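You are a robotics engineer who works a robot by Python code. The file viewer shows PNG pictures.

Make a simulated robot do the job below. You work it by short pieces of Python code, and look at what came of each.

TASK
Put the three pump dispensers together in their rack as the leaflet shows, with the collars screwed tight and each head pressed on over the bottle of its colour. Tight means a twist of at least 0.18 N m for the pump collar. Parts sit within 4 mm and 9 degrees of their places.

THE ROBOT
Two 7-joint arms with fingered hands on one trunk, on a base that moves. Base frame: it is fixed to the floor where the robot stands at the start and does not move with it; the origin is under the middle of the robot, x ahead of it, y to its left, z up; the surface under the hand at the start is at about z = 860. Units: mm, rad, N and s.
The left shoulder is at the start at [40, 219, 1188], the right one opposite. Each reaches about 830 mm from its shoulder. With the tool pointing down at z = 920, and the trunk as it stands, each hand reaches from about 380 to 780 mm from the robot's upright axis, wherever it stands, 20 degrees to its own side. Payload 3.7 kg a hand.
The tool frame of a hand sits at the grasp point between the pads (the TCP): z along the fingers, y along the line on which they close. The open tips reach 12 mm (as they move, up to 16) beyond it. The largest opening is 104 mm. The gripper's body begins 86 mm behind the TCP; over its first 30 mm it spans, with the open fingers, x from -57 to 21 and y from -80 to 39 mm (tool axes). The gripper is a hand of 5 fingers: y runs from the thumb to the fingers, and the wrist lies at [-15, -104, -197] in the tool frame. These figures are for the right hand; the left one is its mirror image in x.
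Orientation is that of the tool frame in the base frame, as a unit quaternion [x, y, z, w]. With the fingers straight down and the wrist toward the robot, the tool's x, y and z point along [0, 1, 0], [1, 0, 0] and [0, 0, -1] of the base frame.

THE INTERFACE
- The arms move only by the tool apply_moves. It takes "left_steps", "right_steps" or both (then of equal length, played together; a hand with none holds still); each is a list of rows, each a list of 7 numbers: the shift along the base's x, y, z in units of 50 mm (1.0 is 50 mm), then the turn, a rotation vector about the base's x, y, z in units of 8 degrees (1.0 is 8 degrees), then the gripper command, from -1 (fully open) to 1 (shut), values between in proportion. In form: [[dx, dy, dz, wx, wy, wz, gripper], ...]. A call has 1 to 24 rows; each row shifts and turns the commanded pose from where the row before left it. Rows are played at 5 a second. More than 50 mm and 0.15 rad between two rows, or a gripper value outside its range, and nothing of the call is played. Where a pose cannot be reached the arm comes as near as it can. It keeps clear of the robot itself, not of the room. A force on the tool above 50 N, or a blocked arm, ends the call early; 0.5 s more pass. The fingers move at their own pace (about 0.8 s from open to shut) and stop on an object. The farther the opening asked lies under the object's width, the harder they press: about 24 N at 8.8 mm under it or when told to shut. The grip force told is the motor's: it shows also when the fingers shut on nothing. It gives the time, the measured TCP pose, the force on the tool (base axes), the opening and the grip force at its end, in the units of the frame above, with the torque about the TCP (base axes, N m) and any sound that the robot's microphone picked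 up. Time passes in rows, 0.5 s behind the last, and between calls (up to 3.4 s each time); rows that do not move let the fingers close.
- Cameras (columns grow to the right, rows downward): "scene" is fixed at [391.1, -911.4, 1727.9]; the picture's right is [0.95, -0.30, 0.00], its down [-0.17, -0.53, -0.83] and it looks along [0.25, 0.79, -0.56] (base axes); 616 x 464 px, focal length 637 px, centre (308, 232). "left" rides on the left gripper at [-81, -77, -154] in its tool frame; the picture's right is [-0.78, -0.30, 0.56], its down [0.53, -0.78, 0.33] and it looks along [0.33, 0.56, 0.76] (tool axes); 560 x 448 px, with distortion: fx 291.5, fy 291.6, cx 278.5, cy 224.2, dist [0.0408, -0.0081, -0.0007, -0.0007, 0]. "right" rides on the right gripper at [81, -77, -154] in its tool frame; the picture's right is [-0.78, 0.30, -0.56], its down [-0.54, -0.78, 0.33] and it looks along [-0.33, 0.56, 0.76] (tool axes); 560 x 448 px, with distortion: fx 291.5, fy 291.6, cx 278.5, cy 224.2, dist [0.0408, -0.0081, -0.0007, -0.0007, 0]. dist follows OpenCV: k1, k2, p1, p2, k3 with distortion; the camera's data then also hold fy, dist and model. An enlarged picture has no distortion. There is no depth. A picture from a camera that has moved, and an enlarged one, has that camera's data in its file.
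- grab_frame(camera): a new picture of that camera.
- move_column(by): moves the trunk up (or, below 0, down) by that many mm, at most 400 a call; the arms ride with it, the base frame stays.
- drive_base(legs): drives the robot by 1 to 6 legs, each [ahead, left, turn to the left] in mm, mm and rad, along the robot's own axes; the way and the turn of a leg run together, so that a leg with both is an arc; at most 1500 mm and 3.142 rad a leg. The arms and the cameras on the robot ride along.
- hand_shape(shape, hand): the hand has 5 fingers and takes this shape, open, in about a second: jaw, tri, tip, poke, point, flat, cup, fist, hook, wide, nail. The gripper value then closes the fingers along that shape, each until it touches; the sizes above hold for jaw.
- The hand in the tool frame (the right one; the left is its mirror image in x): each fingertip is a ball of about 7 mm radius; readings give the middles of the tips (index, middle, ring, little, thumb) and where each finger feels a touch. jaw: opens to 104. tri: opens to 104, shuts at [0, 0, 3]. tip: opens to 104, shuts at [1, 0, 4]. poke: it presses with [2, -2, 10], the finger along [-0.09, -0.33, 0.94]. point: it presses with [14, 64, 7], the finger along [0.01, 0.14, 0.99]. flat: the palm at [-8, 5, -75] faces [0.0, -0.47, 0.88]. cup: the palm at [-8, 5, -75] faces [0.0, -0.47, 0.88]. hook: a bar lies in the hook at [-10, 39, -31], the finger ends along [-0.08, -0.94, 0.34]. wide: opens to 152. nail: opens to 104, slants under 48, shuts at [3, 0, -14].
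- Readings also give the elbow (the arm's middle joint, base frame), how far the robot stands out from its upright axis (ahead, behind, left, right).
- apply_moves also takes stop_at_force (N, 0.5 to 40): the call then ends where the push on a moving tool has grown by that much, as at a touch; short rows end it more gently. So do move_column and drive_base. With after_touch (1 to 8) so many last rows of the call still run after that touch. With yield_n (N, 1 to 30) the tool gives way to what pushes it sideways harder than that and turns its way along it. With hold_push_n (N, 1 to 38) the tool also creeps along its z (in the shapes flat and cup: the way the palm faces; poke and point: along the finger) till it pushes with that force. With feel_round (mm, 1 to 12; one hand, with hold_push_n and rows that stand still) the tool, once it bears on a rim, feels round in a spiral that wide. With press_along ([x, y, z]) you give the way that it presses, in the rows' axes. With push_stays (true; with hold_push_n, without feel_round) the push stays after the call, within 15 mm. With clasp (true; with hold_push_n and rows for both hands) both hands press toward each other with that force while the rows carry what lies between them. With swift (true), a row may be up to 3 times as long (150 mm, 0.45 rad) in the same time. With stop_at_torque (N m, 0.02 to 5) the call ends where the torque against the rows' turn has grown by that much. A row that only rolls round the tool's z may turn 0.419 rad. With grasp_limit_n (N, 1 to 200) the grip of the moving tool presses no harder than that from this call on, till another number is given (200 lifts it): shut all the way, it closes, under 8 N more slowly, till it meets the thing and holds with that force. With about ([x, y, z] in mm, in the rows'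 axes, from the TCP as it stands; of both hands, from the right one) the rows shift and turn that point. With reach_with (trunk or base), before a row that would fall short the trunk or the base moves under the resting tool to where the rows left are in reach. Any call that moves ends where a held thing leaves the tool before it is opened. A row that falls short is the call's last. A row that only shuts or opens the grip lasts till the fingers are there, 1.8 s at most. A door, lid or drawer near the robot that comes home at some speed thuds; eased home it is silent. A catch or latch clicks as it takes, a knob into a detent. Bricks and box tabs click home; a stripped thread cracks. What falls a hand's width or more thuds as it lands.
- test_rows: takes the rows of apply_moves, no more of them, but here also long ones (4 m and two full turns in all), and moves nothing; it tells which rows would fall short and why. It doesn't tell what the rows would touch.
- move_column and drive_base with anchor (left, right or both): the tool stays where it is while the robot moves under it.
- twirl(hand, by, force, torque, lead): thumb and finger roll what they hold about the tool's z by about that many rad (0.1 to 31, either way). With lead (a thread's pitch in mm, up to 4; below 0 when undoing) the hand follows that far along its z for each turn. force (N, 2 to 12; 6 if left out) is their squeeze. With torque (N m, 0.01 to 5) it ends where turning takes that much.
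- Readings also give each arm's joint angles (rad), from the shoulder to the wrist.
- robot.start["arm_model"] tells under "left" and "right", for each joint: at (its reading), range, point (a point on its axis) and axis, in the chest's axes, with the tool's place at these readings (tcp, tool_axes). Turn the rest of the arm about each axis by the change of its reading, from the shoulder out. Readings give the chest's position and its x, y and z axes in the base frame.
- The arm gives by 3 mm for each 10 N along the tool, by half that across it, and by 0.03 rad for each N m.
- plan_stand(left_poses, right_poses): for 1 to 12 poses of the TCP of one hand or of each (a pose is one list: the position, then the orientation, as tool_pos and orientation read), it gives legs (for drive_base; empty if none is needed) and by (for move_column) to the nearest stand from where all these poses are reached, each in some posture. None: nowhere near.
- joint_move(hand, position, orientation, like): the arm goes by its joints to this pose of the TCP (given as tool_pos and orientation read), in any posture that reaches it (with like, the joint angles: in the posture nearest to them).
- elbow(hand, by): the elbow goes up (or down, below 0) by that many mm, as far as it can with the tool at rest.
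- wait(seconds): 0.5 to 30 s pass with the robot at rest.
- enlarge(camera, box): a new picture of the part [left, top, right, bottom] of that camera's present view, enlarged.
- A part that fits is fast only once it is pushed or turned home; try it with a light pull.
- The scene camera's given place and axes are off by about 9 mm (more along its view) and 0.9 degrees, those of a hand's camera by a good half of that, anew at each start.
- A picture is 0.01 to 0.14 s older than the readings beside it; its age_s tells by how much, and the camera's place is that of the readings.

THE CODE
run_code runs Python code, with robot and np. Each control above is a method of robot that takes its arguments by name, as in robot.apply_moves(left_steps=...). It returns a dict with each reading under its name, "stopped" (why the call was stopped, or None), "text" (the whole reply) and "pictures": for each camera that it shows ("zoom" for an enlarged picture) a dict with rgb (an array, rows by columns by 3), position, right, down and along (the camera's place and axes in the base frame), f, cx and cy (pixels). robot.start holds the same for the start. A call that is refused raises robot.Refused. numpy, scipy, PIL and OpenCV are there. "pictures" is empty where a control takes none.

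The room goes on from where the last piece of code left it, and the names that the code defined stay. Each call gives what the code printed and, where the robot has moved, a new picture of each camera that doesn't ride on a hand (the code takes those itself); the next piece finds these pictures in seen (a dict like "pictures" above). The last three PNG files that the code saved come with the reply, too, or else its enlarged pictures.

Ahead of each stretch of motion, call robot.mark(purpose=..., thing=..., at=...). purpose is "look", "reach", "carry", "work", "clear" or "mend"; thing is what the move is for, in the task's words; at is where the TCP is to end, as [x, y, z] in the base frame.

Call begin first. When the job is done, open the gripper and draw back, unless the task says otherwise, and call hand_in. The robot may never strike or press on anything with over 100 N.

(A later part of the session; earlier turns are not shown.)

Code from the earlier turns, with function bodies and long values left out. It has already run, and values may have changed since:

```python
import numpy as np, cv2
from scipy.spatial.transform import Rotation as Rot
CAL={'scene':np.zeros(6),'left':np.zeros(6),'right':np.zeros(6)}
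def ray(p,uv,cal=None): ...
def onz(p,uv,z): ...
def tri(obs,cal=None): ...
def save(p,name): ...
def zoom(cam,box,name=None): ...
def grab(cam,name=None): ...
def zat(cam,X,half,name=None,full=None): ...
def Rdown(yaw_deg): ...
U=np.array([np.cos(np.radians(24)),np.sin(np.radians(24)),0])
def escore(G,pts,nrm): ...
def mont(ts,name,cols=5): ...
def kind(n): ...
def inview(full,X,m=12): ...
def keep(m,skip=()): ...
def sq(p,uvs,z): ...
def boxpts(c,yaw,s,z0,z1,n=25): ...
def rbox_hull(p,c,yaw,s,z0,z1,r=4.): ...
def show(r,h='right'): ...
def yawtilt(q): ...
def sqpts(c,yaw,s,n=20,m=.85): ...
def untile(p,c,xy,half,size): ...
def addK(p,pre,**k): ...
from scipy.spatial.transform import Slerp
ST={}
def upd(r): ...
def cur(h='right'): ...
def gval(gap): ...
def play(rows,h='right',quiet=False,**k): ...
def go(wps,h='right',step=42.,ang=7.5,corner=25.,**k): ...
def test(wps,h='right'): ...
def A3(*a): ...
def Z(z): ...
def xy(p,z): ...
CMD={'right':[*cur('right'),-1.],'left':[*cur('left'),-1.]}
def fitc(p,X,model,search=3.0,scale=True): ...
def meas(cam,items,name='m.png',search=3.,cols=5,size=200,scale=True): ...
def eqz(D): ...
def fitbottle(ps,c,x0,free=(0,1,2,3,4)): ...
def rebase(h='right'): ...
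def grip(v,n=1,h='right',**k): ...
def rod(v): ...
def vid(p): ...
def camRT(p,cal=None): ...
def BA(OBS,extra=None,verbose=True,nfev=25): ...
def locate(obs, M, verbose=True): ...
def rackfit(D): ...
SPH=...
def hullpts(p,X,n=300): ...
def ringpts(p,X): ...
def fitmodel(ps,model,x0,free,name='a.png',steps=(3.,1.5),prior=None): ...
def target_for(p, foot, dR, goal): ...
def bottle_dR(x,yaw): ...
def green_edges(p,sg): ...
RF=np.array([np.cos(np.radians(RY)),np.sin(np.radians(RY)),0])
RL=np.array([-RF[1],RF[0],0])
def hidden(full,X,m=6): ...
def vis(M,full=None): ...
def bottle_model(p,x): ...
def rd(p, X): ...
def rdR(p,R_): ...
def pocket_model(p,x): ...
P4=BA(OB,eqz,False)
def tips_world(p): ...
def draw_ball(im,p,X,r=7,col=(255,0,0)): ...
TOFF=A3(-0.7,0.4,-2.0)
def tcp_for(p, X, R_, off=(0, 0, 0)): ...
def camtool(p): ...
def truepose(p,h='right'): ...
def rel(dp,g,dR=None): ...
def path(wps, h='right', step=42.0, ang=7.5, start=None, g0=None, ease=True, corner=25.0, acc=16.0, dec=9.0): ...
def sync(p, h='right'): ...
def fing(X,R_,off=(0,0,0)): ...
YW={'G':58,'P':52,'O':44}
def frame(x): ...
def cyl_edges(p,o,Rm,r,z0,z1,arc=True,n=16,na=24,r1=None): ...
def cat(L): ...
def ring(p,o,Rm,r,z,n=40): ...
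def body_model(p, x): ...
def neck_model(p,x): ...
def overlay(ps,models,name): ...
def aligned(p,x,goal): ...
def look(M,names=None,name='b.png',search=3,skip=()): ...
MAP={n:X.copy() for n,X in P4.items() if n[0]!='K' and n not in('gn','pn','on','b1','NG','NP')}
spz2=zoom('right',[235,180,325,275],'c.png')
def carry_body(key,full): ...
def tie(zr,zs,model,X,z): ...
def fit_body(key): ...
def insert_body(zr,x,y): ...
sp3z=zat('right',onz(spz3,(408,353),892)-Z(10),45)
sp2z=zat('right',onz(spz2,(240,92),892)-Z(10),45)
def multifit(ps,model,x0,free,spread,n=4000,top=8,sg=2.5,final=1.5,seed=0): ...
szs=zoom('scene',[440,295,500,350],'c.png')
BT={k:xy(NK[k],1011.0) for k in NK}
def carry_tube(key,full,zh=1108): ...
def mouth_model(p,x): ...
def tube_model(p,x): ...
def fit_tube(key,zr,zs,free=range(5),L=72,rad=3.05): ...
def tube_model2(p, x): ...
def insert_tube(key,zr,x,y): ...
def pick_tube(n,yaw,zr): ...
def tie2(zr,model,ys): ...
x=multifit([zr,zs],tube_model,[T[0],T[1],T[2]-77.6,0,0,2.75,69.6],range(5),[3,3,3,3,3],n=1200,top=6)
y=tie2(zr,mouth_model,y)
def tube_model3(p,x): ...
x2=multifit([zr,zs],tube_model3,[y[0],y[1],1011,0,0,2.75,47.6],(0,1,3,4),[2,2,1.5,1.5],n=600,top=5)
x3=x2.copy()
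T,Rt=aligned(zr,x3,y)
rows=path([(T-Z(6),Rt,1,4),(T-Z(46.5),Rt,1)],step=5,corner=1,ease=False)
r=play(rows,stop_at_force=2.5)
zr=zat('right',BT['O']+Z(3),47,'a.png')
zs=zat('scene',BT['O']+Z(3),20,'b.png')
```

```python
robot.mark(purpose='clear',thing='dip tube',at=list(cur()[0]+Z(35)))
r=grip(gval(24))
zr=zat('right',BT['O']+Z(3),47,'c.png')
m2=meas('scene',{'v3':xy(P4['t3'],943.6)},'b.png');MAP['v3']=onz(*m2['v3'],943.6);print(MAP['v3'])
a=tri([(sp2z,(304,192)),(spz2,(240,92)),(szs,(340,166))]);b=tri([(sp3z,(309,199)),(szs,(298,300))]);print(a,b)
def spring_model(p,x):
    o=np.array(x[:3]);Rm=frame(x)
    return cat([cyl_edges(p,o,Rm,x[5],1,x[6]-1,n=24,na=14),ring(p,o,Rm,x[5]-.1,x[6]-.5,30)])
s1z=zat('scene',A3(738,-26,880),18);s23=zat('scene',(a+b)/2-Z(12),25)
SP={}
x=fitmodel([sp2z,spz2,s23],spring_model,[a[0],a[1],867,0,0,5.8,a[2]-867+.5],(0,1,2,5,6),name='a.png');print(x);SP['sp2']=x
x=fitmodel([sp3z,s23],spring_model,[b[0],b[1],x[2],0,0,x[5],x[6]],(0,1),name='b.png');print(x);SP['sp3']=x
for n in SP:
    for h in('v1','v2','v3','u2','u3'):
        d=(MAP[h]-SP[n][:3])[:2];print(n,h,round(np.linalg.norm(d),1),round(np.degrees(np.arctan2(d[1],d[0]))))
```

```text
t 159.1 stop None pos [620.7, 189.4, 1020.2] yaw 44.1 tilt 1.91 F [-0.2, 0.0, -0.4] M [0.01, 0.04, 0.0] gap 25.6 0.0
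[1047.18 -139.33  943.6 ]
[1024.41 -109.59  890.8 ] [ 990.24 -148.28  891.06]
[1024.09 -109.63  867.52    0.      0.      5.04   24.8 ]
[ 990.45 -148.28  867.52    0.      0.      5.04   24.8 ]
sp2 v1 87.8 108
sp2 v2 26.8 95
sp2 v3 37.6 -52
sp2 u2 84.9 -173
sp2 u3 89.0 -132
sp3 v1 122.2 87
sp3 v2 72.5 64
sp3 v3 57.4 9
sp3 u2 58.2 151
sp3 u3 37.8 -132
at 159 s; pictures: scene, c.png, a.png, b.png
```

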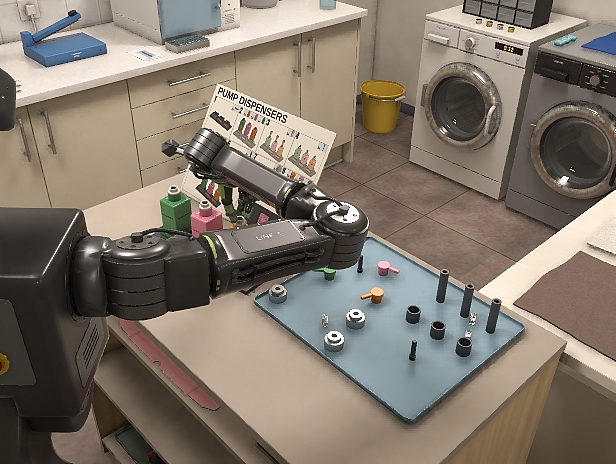

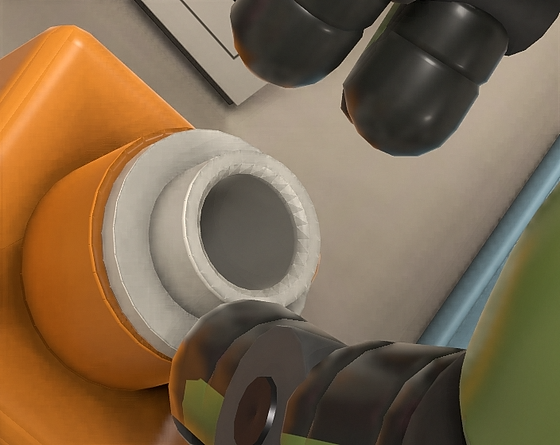

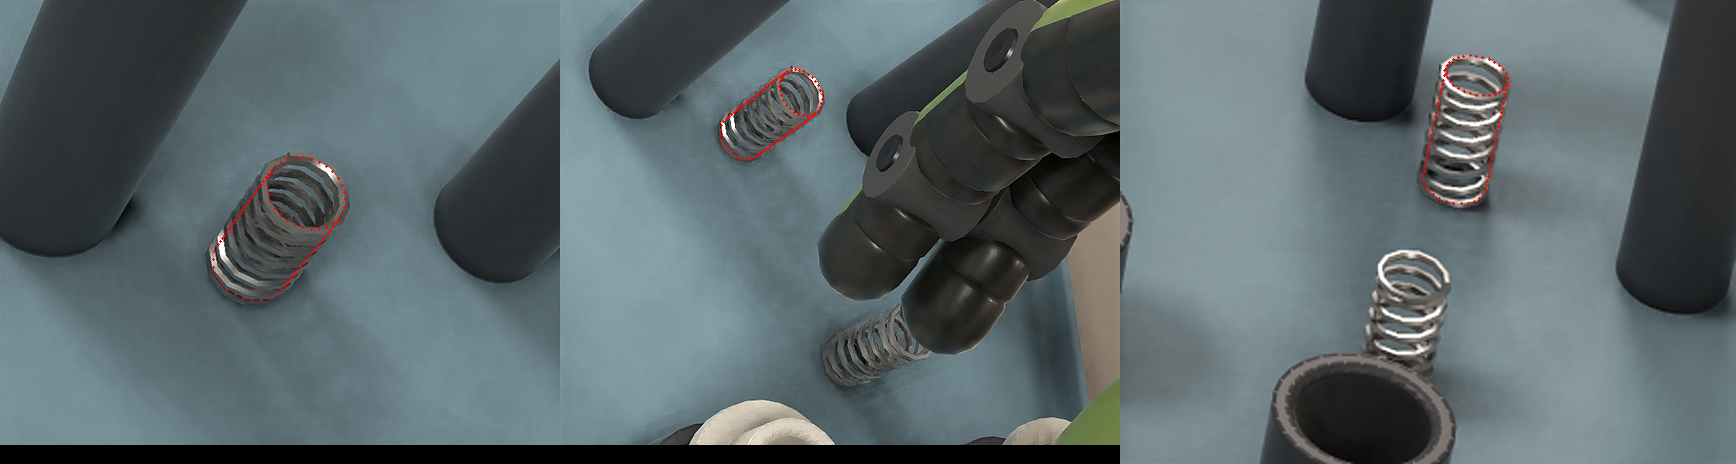

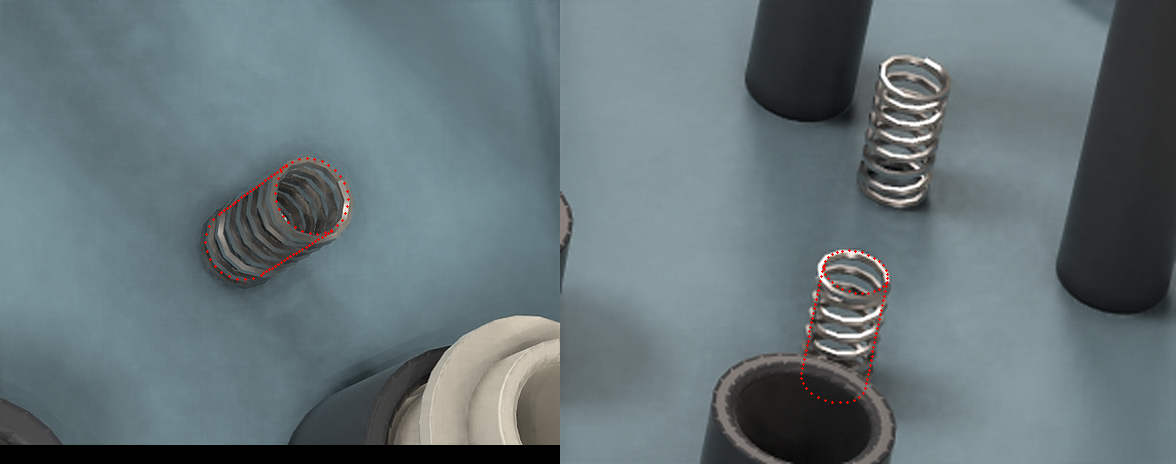

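```python
x=fitmodel([s1z],spring_model,[738,-26,867.4,0,0,5.7,24.5],(0,1),name='c.png');print(x);SP['sp1']=x
sync(zr);T,Rt=CMD['right'][:2]
r=go([(xy(T,1058),Rt,gval(40))],step=25)
r=upd(robot.hand_shape(shape='tip',hand='right'));print(r['right_fingertips'],r['right_finger_gap']);CMD['right'][2]=-1.
hz0=zat('scene',cur()[0]+Z(45),42,'a.png');h0=(truepose(grab('right','b.png')),r['right_fingertips'])
```

```text
[738.23 -26.56 867.4    0.     0.     5.7   24.5 ]
t 160.3 stop None pos [620.9, 191.7, 1058.2] yaw 44.1 tilt 1.97 F [0.8, 0.7, 0.3] M [0.03, -0.03, -0.02] gap 39.2 0.1
[[0.0, 58.0, 2.7], [-8.0, -2.8, -45.2], [-24.5, -7.0, -55.0], [-36.1, -7.7, -62.5], [-0.4, -59.5, 2.3]] 93.0
at 162 s; pictures: scene, c.png, a.png, b.png
```

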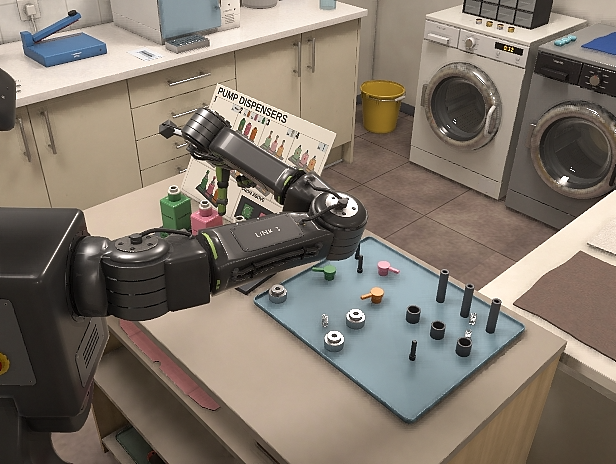

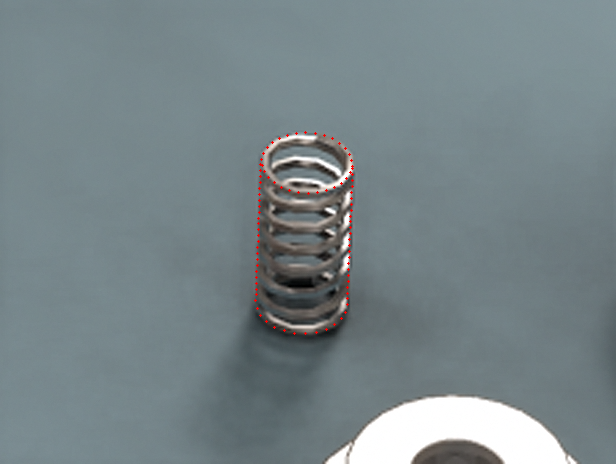

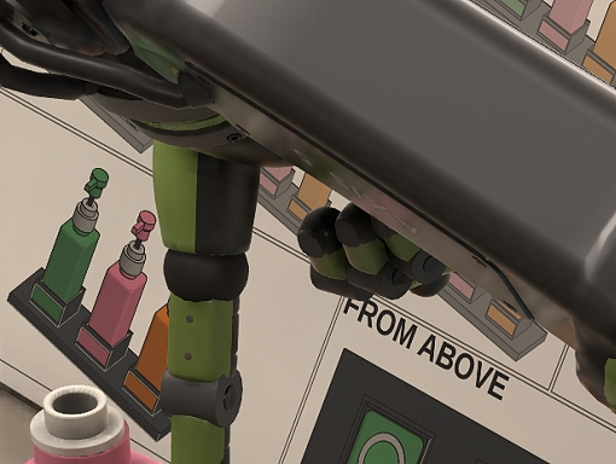

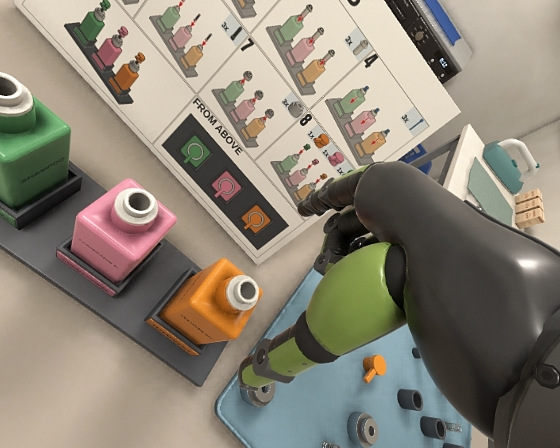

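```python
sync(grab('right'));T,Rt=CMD['right'][:2];b=xy(SP['sp1'],891.8);Rb=Rdown(10)
wps=[(A3(690,70,1040),Rdown(28),gval(50)),(xy(b,945)-[3,-6,0],Rb,gval(26)),(fing(b+Z(14),Rb,(0,0,3.6)),Rb,gval(26))]
test(wps+[(xy(b,888),Rb,0)])
robot.mark(purpose='reach',thing='spring',at=list(xy(b,889)))
r=go(wps,corner=22);print(r['right_fingertips'],r['right_joint angles'])
full,m=look(MAP);save(full,'c.png');print(truepose(full)[0])
zr=zat('right',b-Z(8),35)
x=fitmodel([zr,s1z],spring_model,[b[0],b[1],867.4,0,0,5.8,24.5],(0,1),name='a.png');print(x)
```

```text
every row is in reach
right fingertips at the last pose, as now bent (base frame): [[796.0, -17.0, 885.0], [736.0, -36.0, 934.0], [735.0, -52.0, 942.0], [736.0, -64.0, 949.0], [679.0, -37.0, 885.0]]
t 166.6 stop None pos [738.4, -27.6, 907.2] yaw 10.0 tilt 0.47 F [-0.4, 0.5, 0.5] M [0.01, -0.02, 0.03] gap 26.7 0.2
[[1.0, 19.0, 3.6], [-8.6, -4.0, -48.2], [-24.9, -7.4, -55.7], [-36.1, -7.7, -62.5], [-0.4, -19.9, 2.6]] [0.984, 1.724, -1.401, 2.286, -2.449, 1.351, -1.264]
view corr [ 0.36  0.24 -0.02] [0.08 0.1  0.03] res {'cA': 0.09, 'gh': 0.1, 'oh': 0.16, 'ph': 0.08, 's2': 0.29, 'v1': 0.06, 'v2': 0.09}
[737.63 -26.38 907.34]
[738.26 -26.46 867.4    0.     0.     5.8   24.5 ]
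at 167 s; pictures: scene, b.png, c.png, a.png
```

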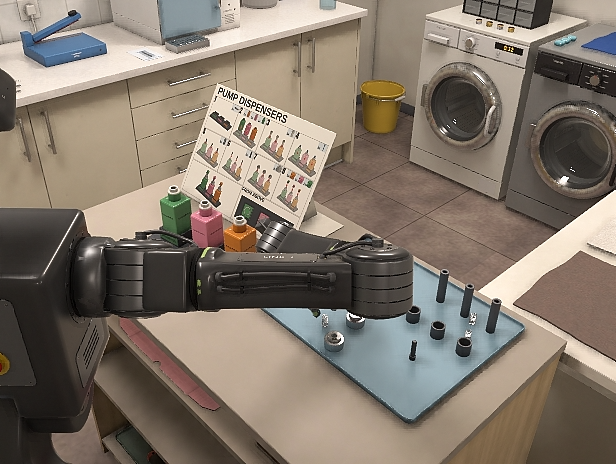

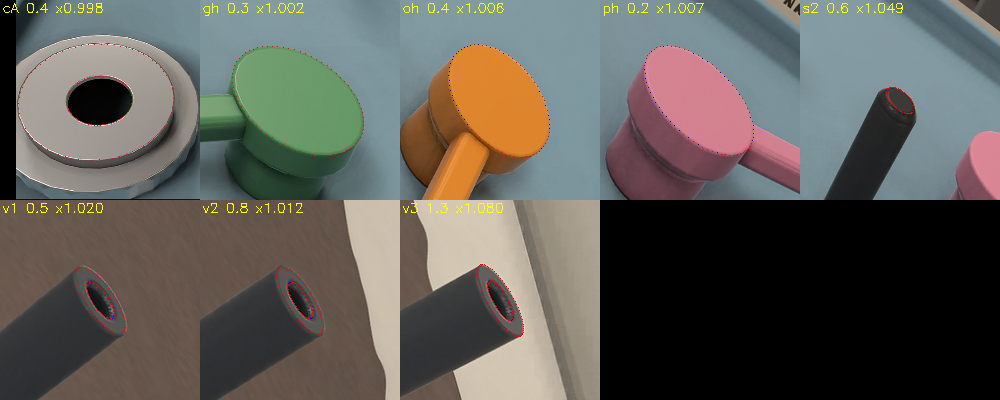

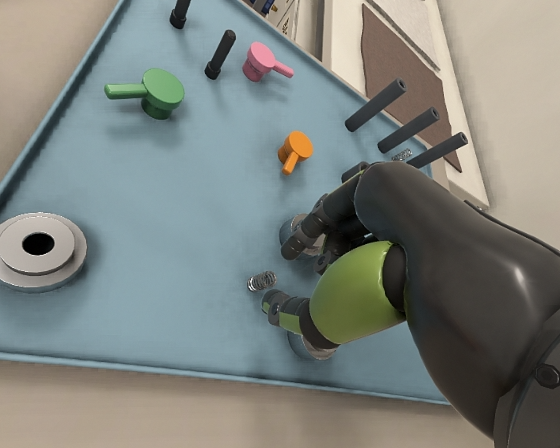

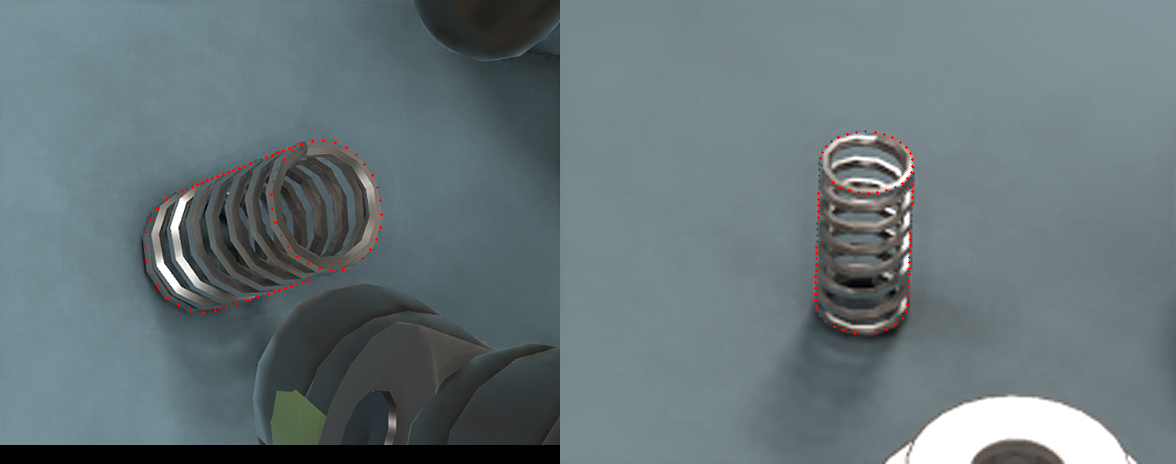

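```python
b=xy(x,891.8);sync(full);T=fing(b-Z(4.6),Rb,(0.4,-0.2,3.4));print(T)
r=go([(T,Rb,gval(21))],step=10,corner=4)
full,m=look(MAP,['cA','gh','oh','ph']);e=T-truepose(full)[0];print(e)
zat('right',b-Z(8),35,'c.png')
assert np.linalg.norm(e)<3
r=play(([rel(e,gval(17))] if np.linalg.norm(e)>.9 else [])+[rel((0,0,0),1)],grasp_limit_n=4);print(r['right_touch'],r['right_fingertips'])
zr=zat('right',b-Z(8),35,'a.png');zat('scene',b,22,'b.png')
```

```text
[738.01 -26.2  888.6 ]
t 167.8 stop None pos [738.6, -25.9, 887.1] yaw 10.0 tilt 0.47 F [0.4, -0.7, -1.3] M [0.0, 0.02, -0.03] gap 21.8 0.0
view corr [ 0.1  -0.11  0.83] [-0.01 -0.06 -0.01] res {'cA': 0.03, 'gh': 0.08, 'oh': 0.17, 'ph': 0.08}
[-0.19  0.06  0.54]
t 168.9 stop None pos [738.4, -25.8, 887.2] yaw 10.0 tilt 0.26 F [0.0, -0.2, 0.2] M [-0.01, 0.01, 0.01] gap 10.4 3.4
[[0.3, 4.4, 3.6], None, None, None, [0.3, -8.0, 2.0]] [[0.5, 9.0, 5.1], [-9.5, -2.9, -49.7], [-24.7, -6.5, -57.9], [-36.2, -7.9, -64.2], [-0.5, -13.8, 2.9]]
at 169 s; pictures: scene, c.png, a.png, b.png
```

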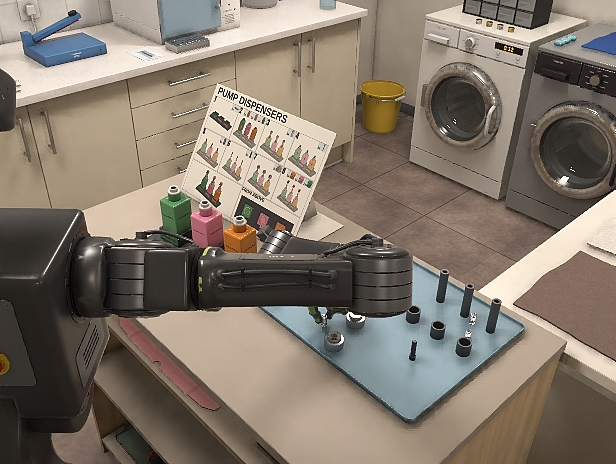

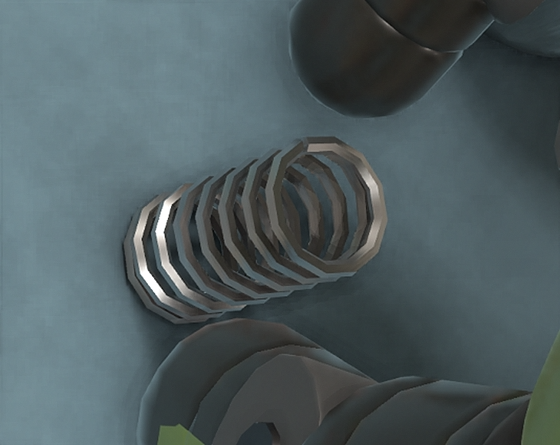

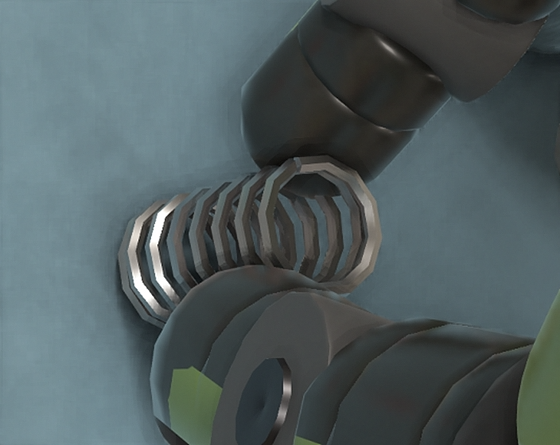

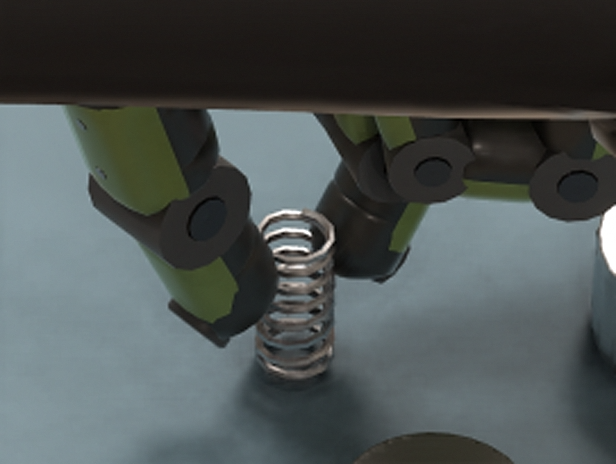

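```python
def carry_small(key,thing,lift,zh,zt,zend,slow=25):
    sync(grab('right'));T,Rt=CMD['right'][:2];Rk=Rdown(YW[key])
    d=(BT[key]-T)*[1,1,0];d/=np.linalg.norm(d)
    pre=xy(BT['O'],zt)-120*RL+10*RF
    robot.mark(purpose='carry',thing=thing,at=list(xy(BT[key],zend)))
    f=np.linalg.norm((pre-T)[:2])/(np.linalg.norm((pre-T)[:2])+np.linalg.norm((pre-BT[key])[:2]))
    wps=[(T+Z(lift),Rt,1,slow),(pre,Slerp([0,1],Rot.concatenate([Rt,Rk]))(f),1),(xy(BT[key],zt),Rk,1),(xy(BT[key],zh),Rk,1,12)]
    r=go(wps,corner=20);print(r['right_touch'],r['right_joint angles'])
carry_small('G','spring',60,1039,1058,1020)
zr=zat('right',BT['G']+Z(12),40);zs=zat('scene',BT['G']+Z(14),19)
save(zr,'a.png');save(zs,'b.png');hz1=zat('scene',cur()[0]+Z(35),34,'c.png');h1=(truepose(zr),ST['r']['right_fingertips'])
```

```text
t 173.2 stop None pos [509.1, 357.6, 1038.2] yaw 58.1 tilt 0.26 F [0.4, 0.1, -0.4] M [0.02, -0.01, -0.02] gap 5.6 4.5
[[2.0, 4.3, 4.2], None, None, None, [0.4, -7.1, 2.9]] [1.445, 0.515, -1.25, 1.527, -2.299, 1.566, -2.007]
at 173 s; pictures: scene, a.png, b.png, c.png
```

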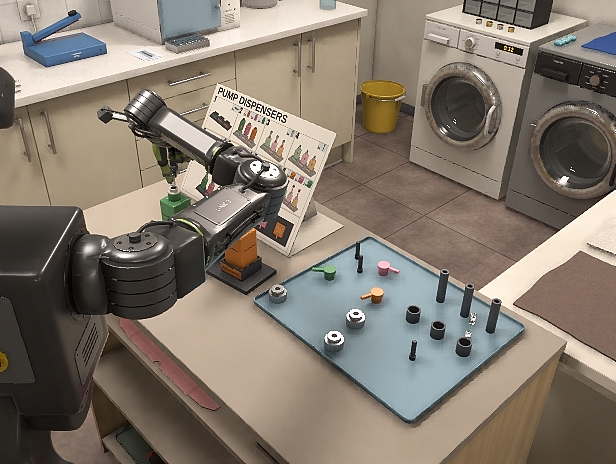

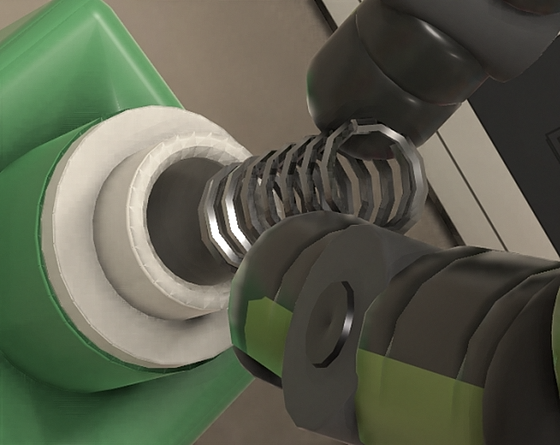

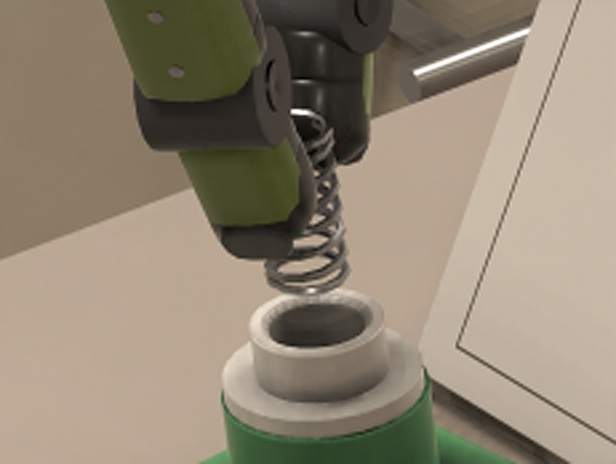

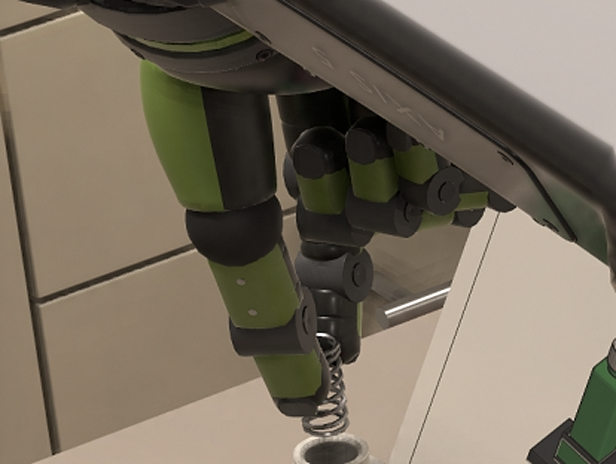

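```python
def spring_model(p,x):
    o=np.array(x[:3]);Rm=frame(x)
    L=[cyl_edges(p,o,Rm,5.8,.6,x[6]-1,n=8,na=30),ring(p,o,Rm,5.75,x[6]-.6,36)]
    if p['cam']=='right':L.append(ring(p,o,Rm,4.5,x[6]-.6,24))
    return cat(L)
def fit_spring(key,zr,zs,tilt0=(0,0),x0=None):
    y=tie2(zr,mouth_model,BT[key]+[0.06,0.2,0]);T,Rt=truepose(zr);print(T)
    x0=x0 if x0 is not None else [*(T+Rt.apply([0,-1.5,21])),*tilt0,5.8,24.5]
    x=multifit([zr,zs],spring_model,x0,range(5),[2,2,2,6,6],n=2500,top=8,sg=2.5);print('spring',x)
    overlay([zr,zs],[(spring_model,x),(mouth_model,y)],'a.png');return x,y
x,y=fit_spring('G',zr,zs)
```

```text
tie [ 509.21  357.37 1011.  ] [ 0.9  -2.31  0.  ]
[ 509.13  356.61 1039.28]
spring [ 508.66  355.7  1019.3     1.47   -3.08    5.8    24.5 ]
at 173 s; pictures: a.png
```

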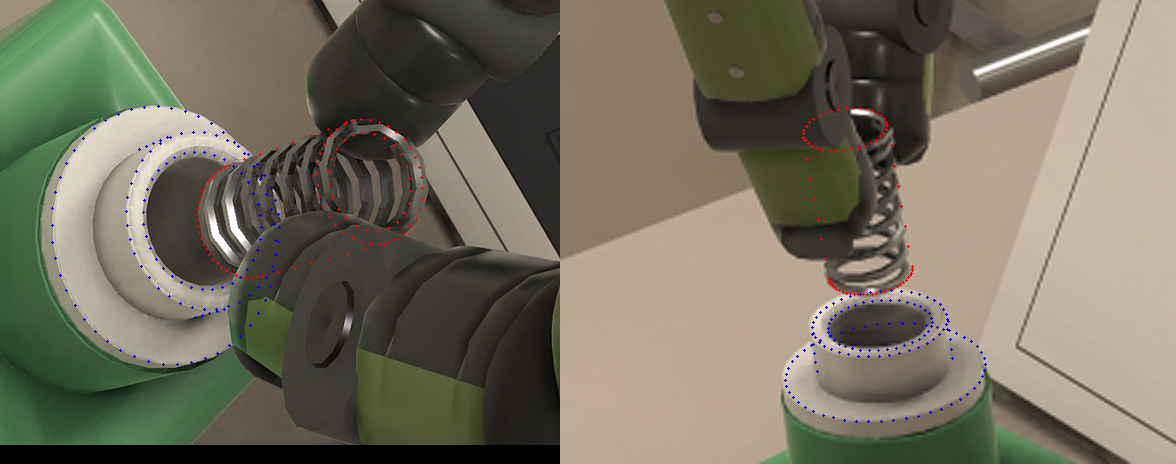

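```python
ys=fitmodel([zs],mouth_model,y,(0,1),name=None);print(ys);y=y+(ys-y)*[1,0,0]
def insert_spring(key,zr,x,y,depth=10.5):
    sync(zr);T,Rt=aligned(zr,x,y+Z(3));print(T)
    rows=path([(T,Rt,1,2.5),(T-Z(3+depth),Rt,1)],step=3.5,corner=1,ease=False)
    r=play(rows,stop_at_force=2.5);print(r['right_touch'])
    zr=zat('right',BT[key]+Z(5),40,'a.png');zs=zat('scene',BT[key]+Z(5),19,'b.png');print(truepose(zr)[0]);return zr
zr=insert_spring('G',zr,x,y)
```

```text
[ 508.87  357.94 1011.  ]
[ 510.41  358.79 1033.89]
t 176.1 stop None pos [510.3, 359.8, 1020.2] yaw 58.2 tilt 3.31 F [-0.3, -0.6, 0.5] M [-0.01, 0.01, -0.01] gap 6.1 3.9
[[-0.1, 5.2, 3.6], None, None, None, [1.8, -6.6, 3.6]]
[ 509.1   359.58 1019.46]
at 176 s; pictures: scene, a.png, b.png
```

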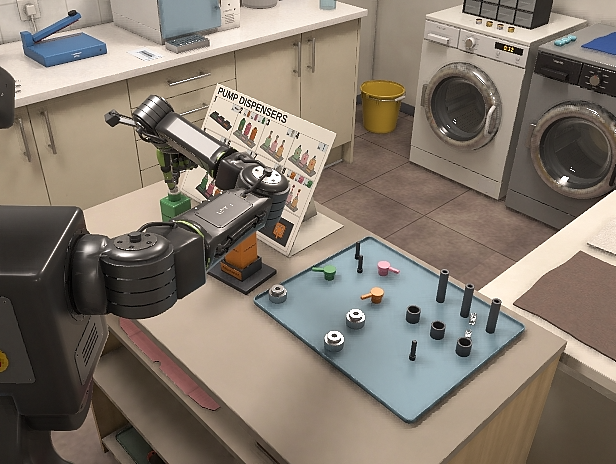

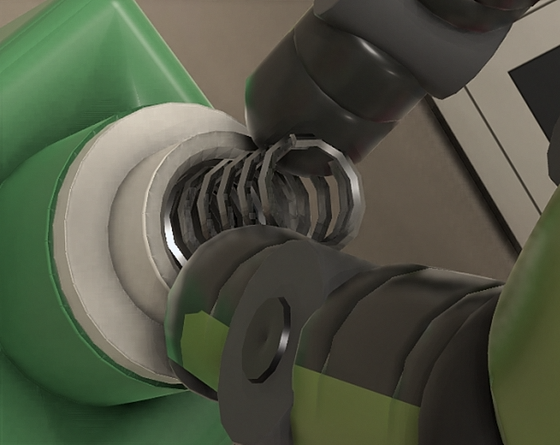

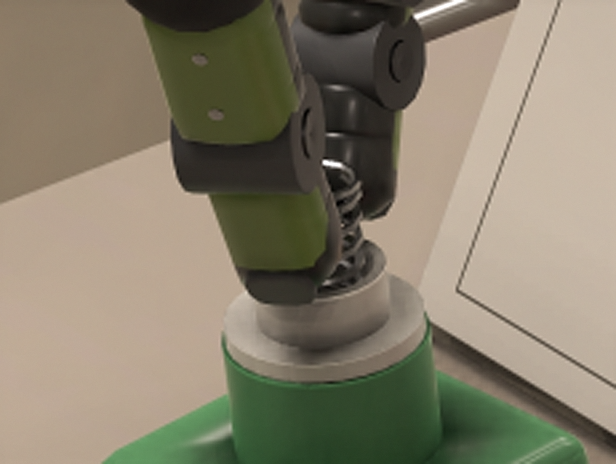

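```python
robot.mark(purpose='clear',thing='spring',at=list(cur()[0]+Z(35)))
r=grip(gval(24))
zr=zat('right',BT['G']+Z(3),40,'c.png')
sync(zr);T,Rt=CMD['right'][:2];b=xy(SP['sp3'],891.8);Rb=Rdown(-25)
mid=(T+b)/2;mid[2]=1045;mid[:2]-=25*U[:2]
wps=[(xy(T,1052),Rt,gval(24)),(A3(660,130,1052),Rdown(30),gval(24)),(xy(b,985)-[25,-15,0],Rb,gval(24)),(fing(b+Z(38),Rb,(0,0,3.6)),Rb,gval(24))]
test(wps+[(xy(b,888),Rb,0)])
```

```text
t 177.5 stop None pos [510.0, 359.6, 1020.3] yaw 58.2 tilt 3.31 F [0.5, 0.5, 0.0] M [0.02, -0.02, 0.0] gap 23.0 0.2
every row is in reach
right fingertips at the last pose, as now bent (base frame): [[1011.0, -156.0, 883.0], [986.0, -153.0, 936.0], [976.0, -167.0, 944.0], [970.0, -177.0, 950.0], [974.0, -139.0, 885.0]]
at 178 s; pictures: scene, c.png
```

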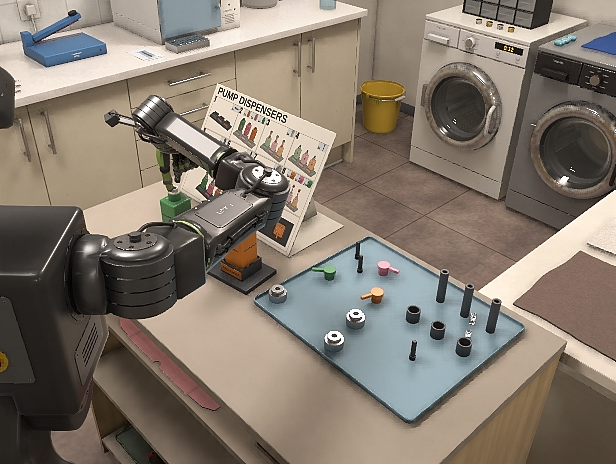

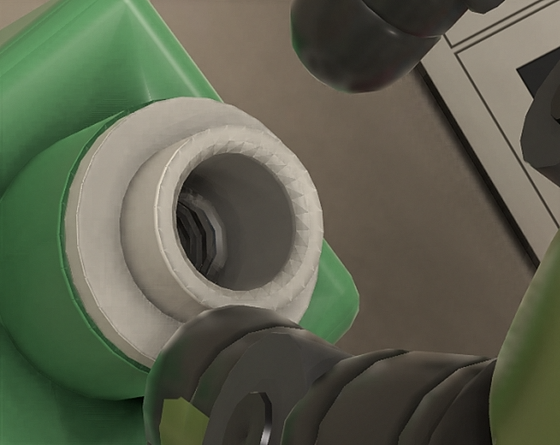

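```python
robot.mark(purpose='reach',thing='spring',at=list(xy(b,889)))
r=go(wps,corner=22);print(r['right_fingertips'],r['right_joint angles'])
full,m=look(MAP);save(full,'c.png');print(truepose(full)[0])
hz2=zat('scene',cur()[0]+Z(38),42,'a.png');h2=(truepose(full),r['right_fingertips'])
hr2=zoom('right',[255,140,435,370],'b.png')
```

```text
t 182.4 stop None pos [993.9, -149.1, 931.0] yaw -24.9 tilt 0.16 F [0.3, -0.1, 0.0] M [0.0, -0.04, 0.0] gap 23.0 0.1
[[-0.9, 19.8, 4.5], [-8.1, -3.0, -48.7], [-25.3, -7.1, -55.2], [-36.1, -8.2, -61.9], [-0.2, -20.6, 3.8]] [1.058, 1.709, -1.349, 1.347, -2.11, 1.204, -1.614]
view corr [-0.42  0.22 -0.21] [ 0.01  0.   -0.  ] res {'u2': 0.05, 'v1': 0.02}
[ 994.3  -149.14  929.97]
at 182 s; pictures: scene, c.png, a.png, b.png
```

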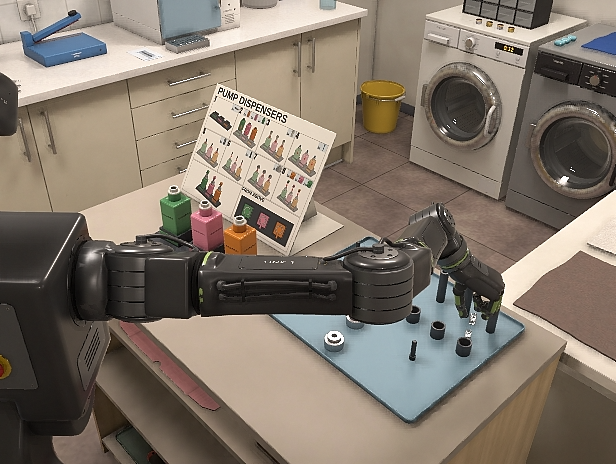

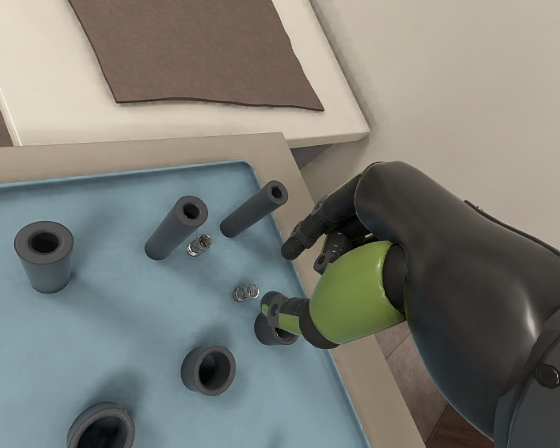

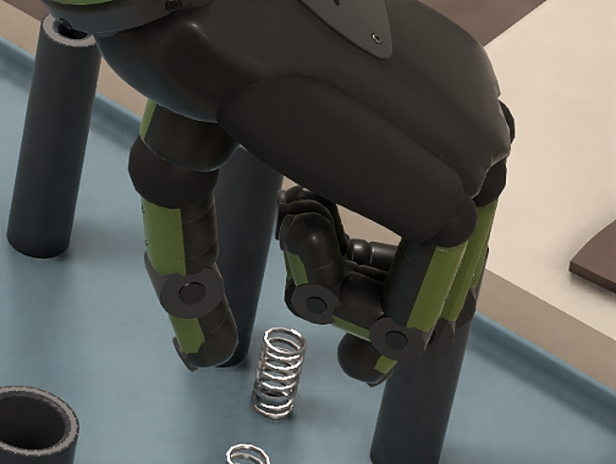

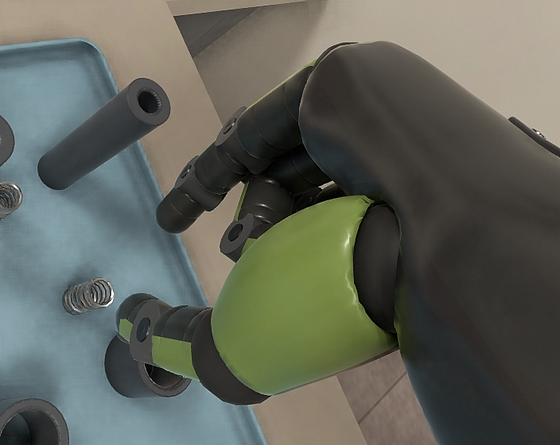

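```python
def to_tool(pose_,X): return pose_[1].inv().apply(np.array(X)-pose_[0])-TOFF
def from_tool(pose_,X): return pose_[0]+pose_[1].apply(np.array(X,float)+TOFF)
def onx(p,pose_,uv,x):
    t,d=ray(p,uv);t=to_tool(pose_,t);d=pose_[1].inv().apply(d);return t+d*(x-t[0])/d[0]
ps_=h2[0]
for n,uv,x_ in (('thIP',(192,293),-9),('thMCP',(172,165),0),('thtip',(212,340),0),('litDIP',(315,304),-45),('litPIP',(396,340),-48),('litMCP',(440,235),-44),('littip',(312,235),-36),('idxtip',(362,358),0)):
    print(n,onx(hz2,ps_,uv,x_))
for n,uv,x_ in (('idxDIP',(186,174),10),('idxPIP',(231,127),13),('idxtip',(173,216),0),('midDIP',(236,231),0),('thIP',(144,329),10),('thMCP',(235,350),0),('idxMCP',(335,90),8)):
    print(n,onx(hr2,ps_,uv,x_))
HM={ # capsules in the tool frame, tip shape, opening about 24
 'th1':((0,-20,3),(1,-27,-14),7.5),'th2':((1,-27,-14),(1,-34,-46),10),'th3':((1,-34,-46),(2,-45,-90),14),
 'ix1':((0,19.5,4.3),(2,30,-9),7.5),'ix2':((2,30,-9),(5,42,-30),8.5),'ix3':((5,42,-30),(9,36,-72),10),
 'md1':((-8,-3,-48.7),(-8,9,-32),7.7),'md2':((-8,9,-32),(-9,34,-28),8.5),'md3':((-9,34,-28),(-9,36,-75),9.5),
 'rg1':((-25,-7,-55),(-25,4,-38),7.5),'rg2':((-25,4,-38),(-26,29,-32),8.5),'rg3':((-26,29,-32),(-26,34,-76),9.5),
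 'lt1':((-36,-8,-62),(-38,-3,-44),7),'lt2':((-38,-3,-44),(-41,19,-38),7.5),'lt3':((-41,19,-38),(-43,28,-74),9),
}
def draw_hand(p,pose_,HM,name):
    im=np.clip((p['rgb']/255.)**.6*255,0,255).astype(np.uint8).copy()
    for n,(a,b_,r_) in HM.items():
        X=np.vstack([from_tool(pose_,a)+SPH*r_,from_tool(pose_,b_)+SPH*r_]);pts=hullpts(p,X,80)[0]
        cv2.polylines(im,[np.round(pts).astype(np.int32)],True,{'th':(255,0,0),'ix':(255,255,0),'md':(0,255,255),'rg':(255,0,255),'lt':(0,0,255),'pa':(255,255,255)}[n[:2]],1)
    save(im,name)
draw_hand(hz2,ps_,HM,'a.png');draw_hand(hr2,ps_,HM,'b.png');draw_hand(hz1,h1[0],HM,'c.png')
```

```text
thIP [ -9.   -28.74 -21.11]
thMCP [  0.   -37.91 -54.69]
thtip [  0.   -19.64   1.33]
litDIP [-45.    -6.24 -50.6 ]
litPIP [-48.    14.   -43.98]
litMCP [-44.    19.73 -74.55]
littip [-36.    -8.32 -64.79]
idxtip [ 0.   18.83  2.94]
idxDIP [ 10.    24.87 -13.45]
idxPIP [ 13.    31.71 -37.36]
idxtip [ 0.   19.59  4.61]
midDIP [  0.     1.73 -35.42]
thIP [ 10.   -31.54 -19.63]
thMCP [  0.   -35.35 -47.31]
idxMCP [  8.    29.96 -73.64]
at 182 s; pictures: a.png, b.png, c.png
```

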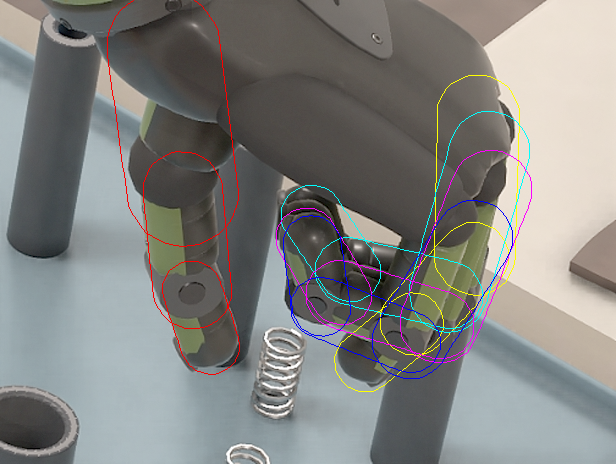

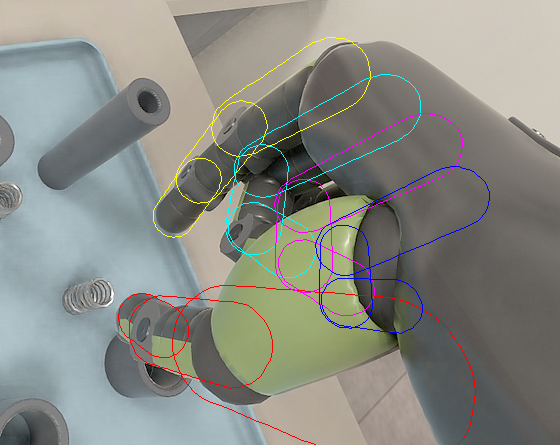

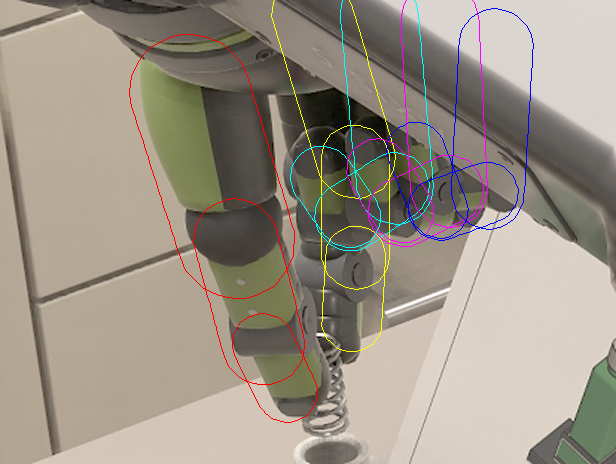

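```python
def tri_tool(obs):
    M=np.zeros((3,3));bb=np.zeros(3);Ls=[]
    for p,pose_,uv in obs:
        t,d=ray(p,uv);t=to_tool(pose_,t);d=pose_[1].inv().apply(d);Pm=np.eye(3)-np.outer(d,d);M+=Pm;bb+=Pm@t;Ls.append((Pm,t))
    X=np.linalg.solve(M,bb);return X,[round(float(np.linalg.norm(Pm@(X-t))),1) for Pm,t in Ls]
print('litDIP',tri_tool([(hz1,h1[0],(446,194)),(hz2,ps_,(315,304))]))
print('littip',tri_tool([(hz1,h1[0],(408,135)),(hz2,ps_,(312,235))]))
print('thMCP',tri_tool([(hz1,h1[0],(234,222)),(hz2,ps_,(172,165)),(hr2,ps_,(245,340))]))
print('thIPpin',tri_tool([(hz1,h1[0],(309,317)),(hz2,ps_,(192,293))]))
for n,uv,x_ in (('rgDIP',(411,214),-33),('idxDIP',(361,272),-5),('mdDIP',(330,230),-8),('rgPIP',(478,208),-33)): print(n,onx(hz1,h1[0],uv,x_))
im=np.clip((hz1['rgb']/255.)**.5*255,0,255).astype(np.uint8);save(cv2.resize(im[60:330,230:560],None,fx=2.6,fy=2.6,interpolation=cv2.INTER_CUBIC),'a.png')
im=np.clip((hz2['rgb']/255.)**.5*255,0,255).astype(np.uint8);save(cv2.resize(im[130:400,230:560],None,fx=2.6,fy=2.6,interpolation=cv2.INTER_CUBIC),'b.png')
hr3=zoom('right',[272,170,382,280]);save(np.clip((hr3['rgb']/255.)**.5*255,0,255).astype(np.uint8),'c.png')
```

```text
litDIP (array([-41.99,  -5.53, -49.14]), [0.8, 0.8])
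littip (array([-35.01,  -8.09, -65.22]), [1.0, 1.0])
thMCP (array([  1.4 , -35.74, -52.46]), [1.6, 2.0, 1.6])
thIPpin (array([-13.57, -29.65, -24.84]), [0.0, 0.0])
rgDIP [-33.    -8.1  -44.55]
idxDIP [ -5.    17.96 -11.37]
mdDIP [ -8.    -2.09 -33.76]
rgPIP [-33.    29.82 -27.14]
at 182 s; pictures: a.png, b.png, c.png
```

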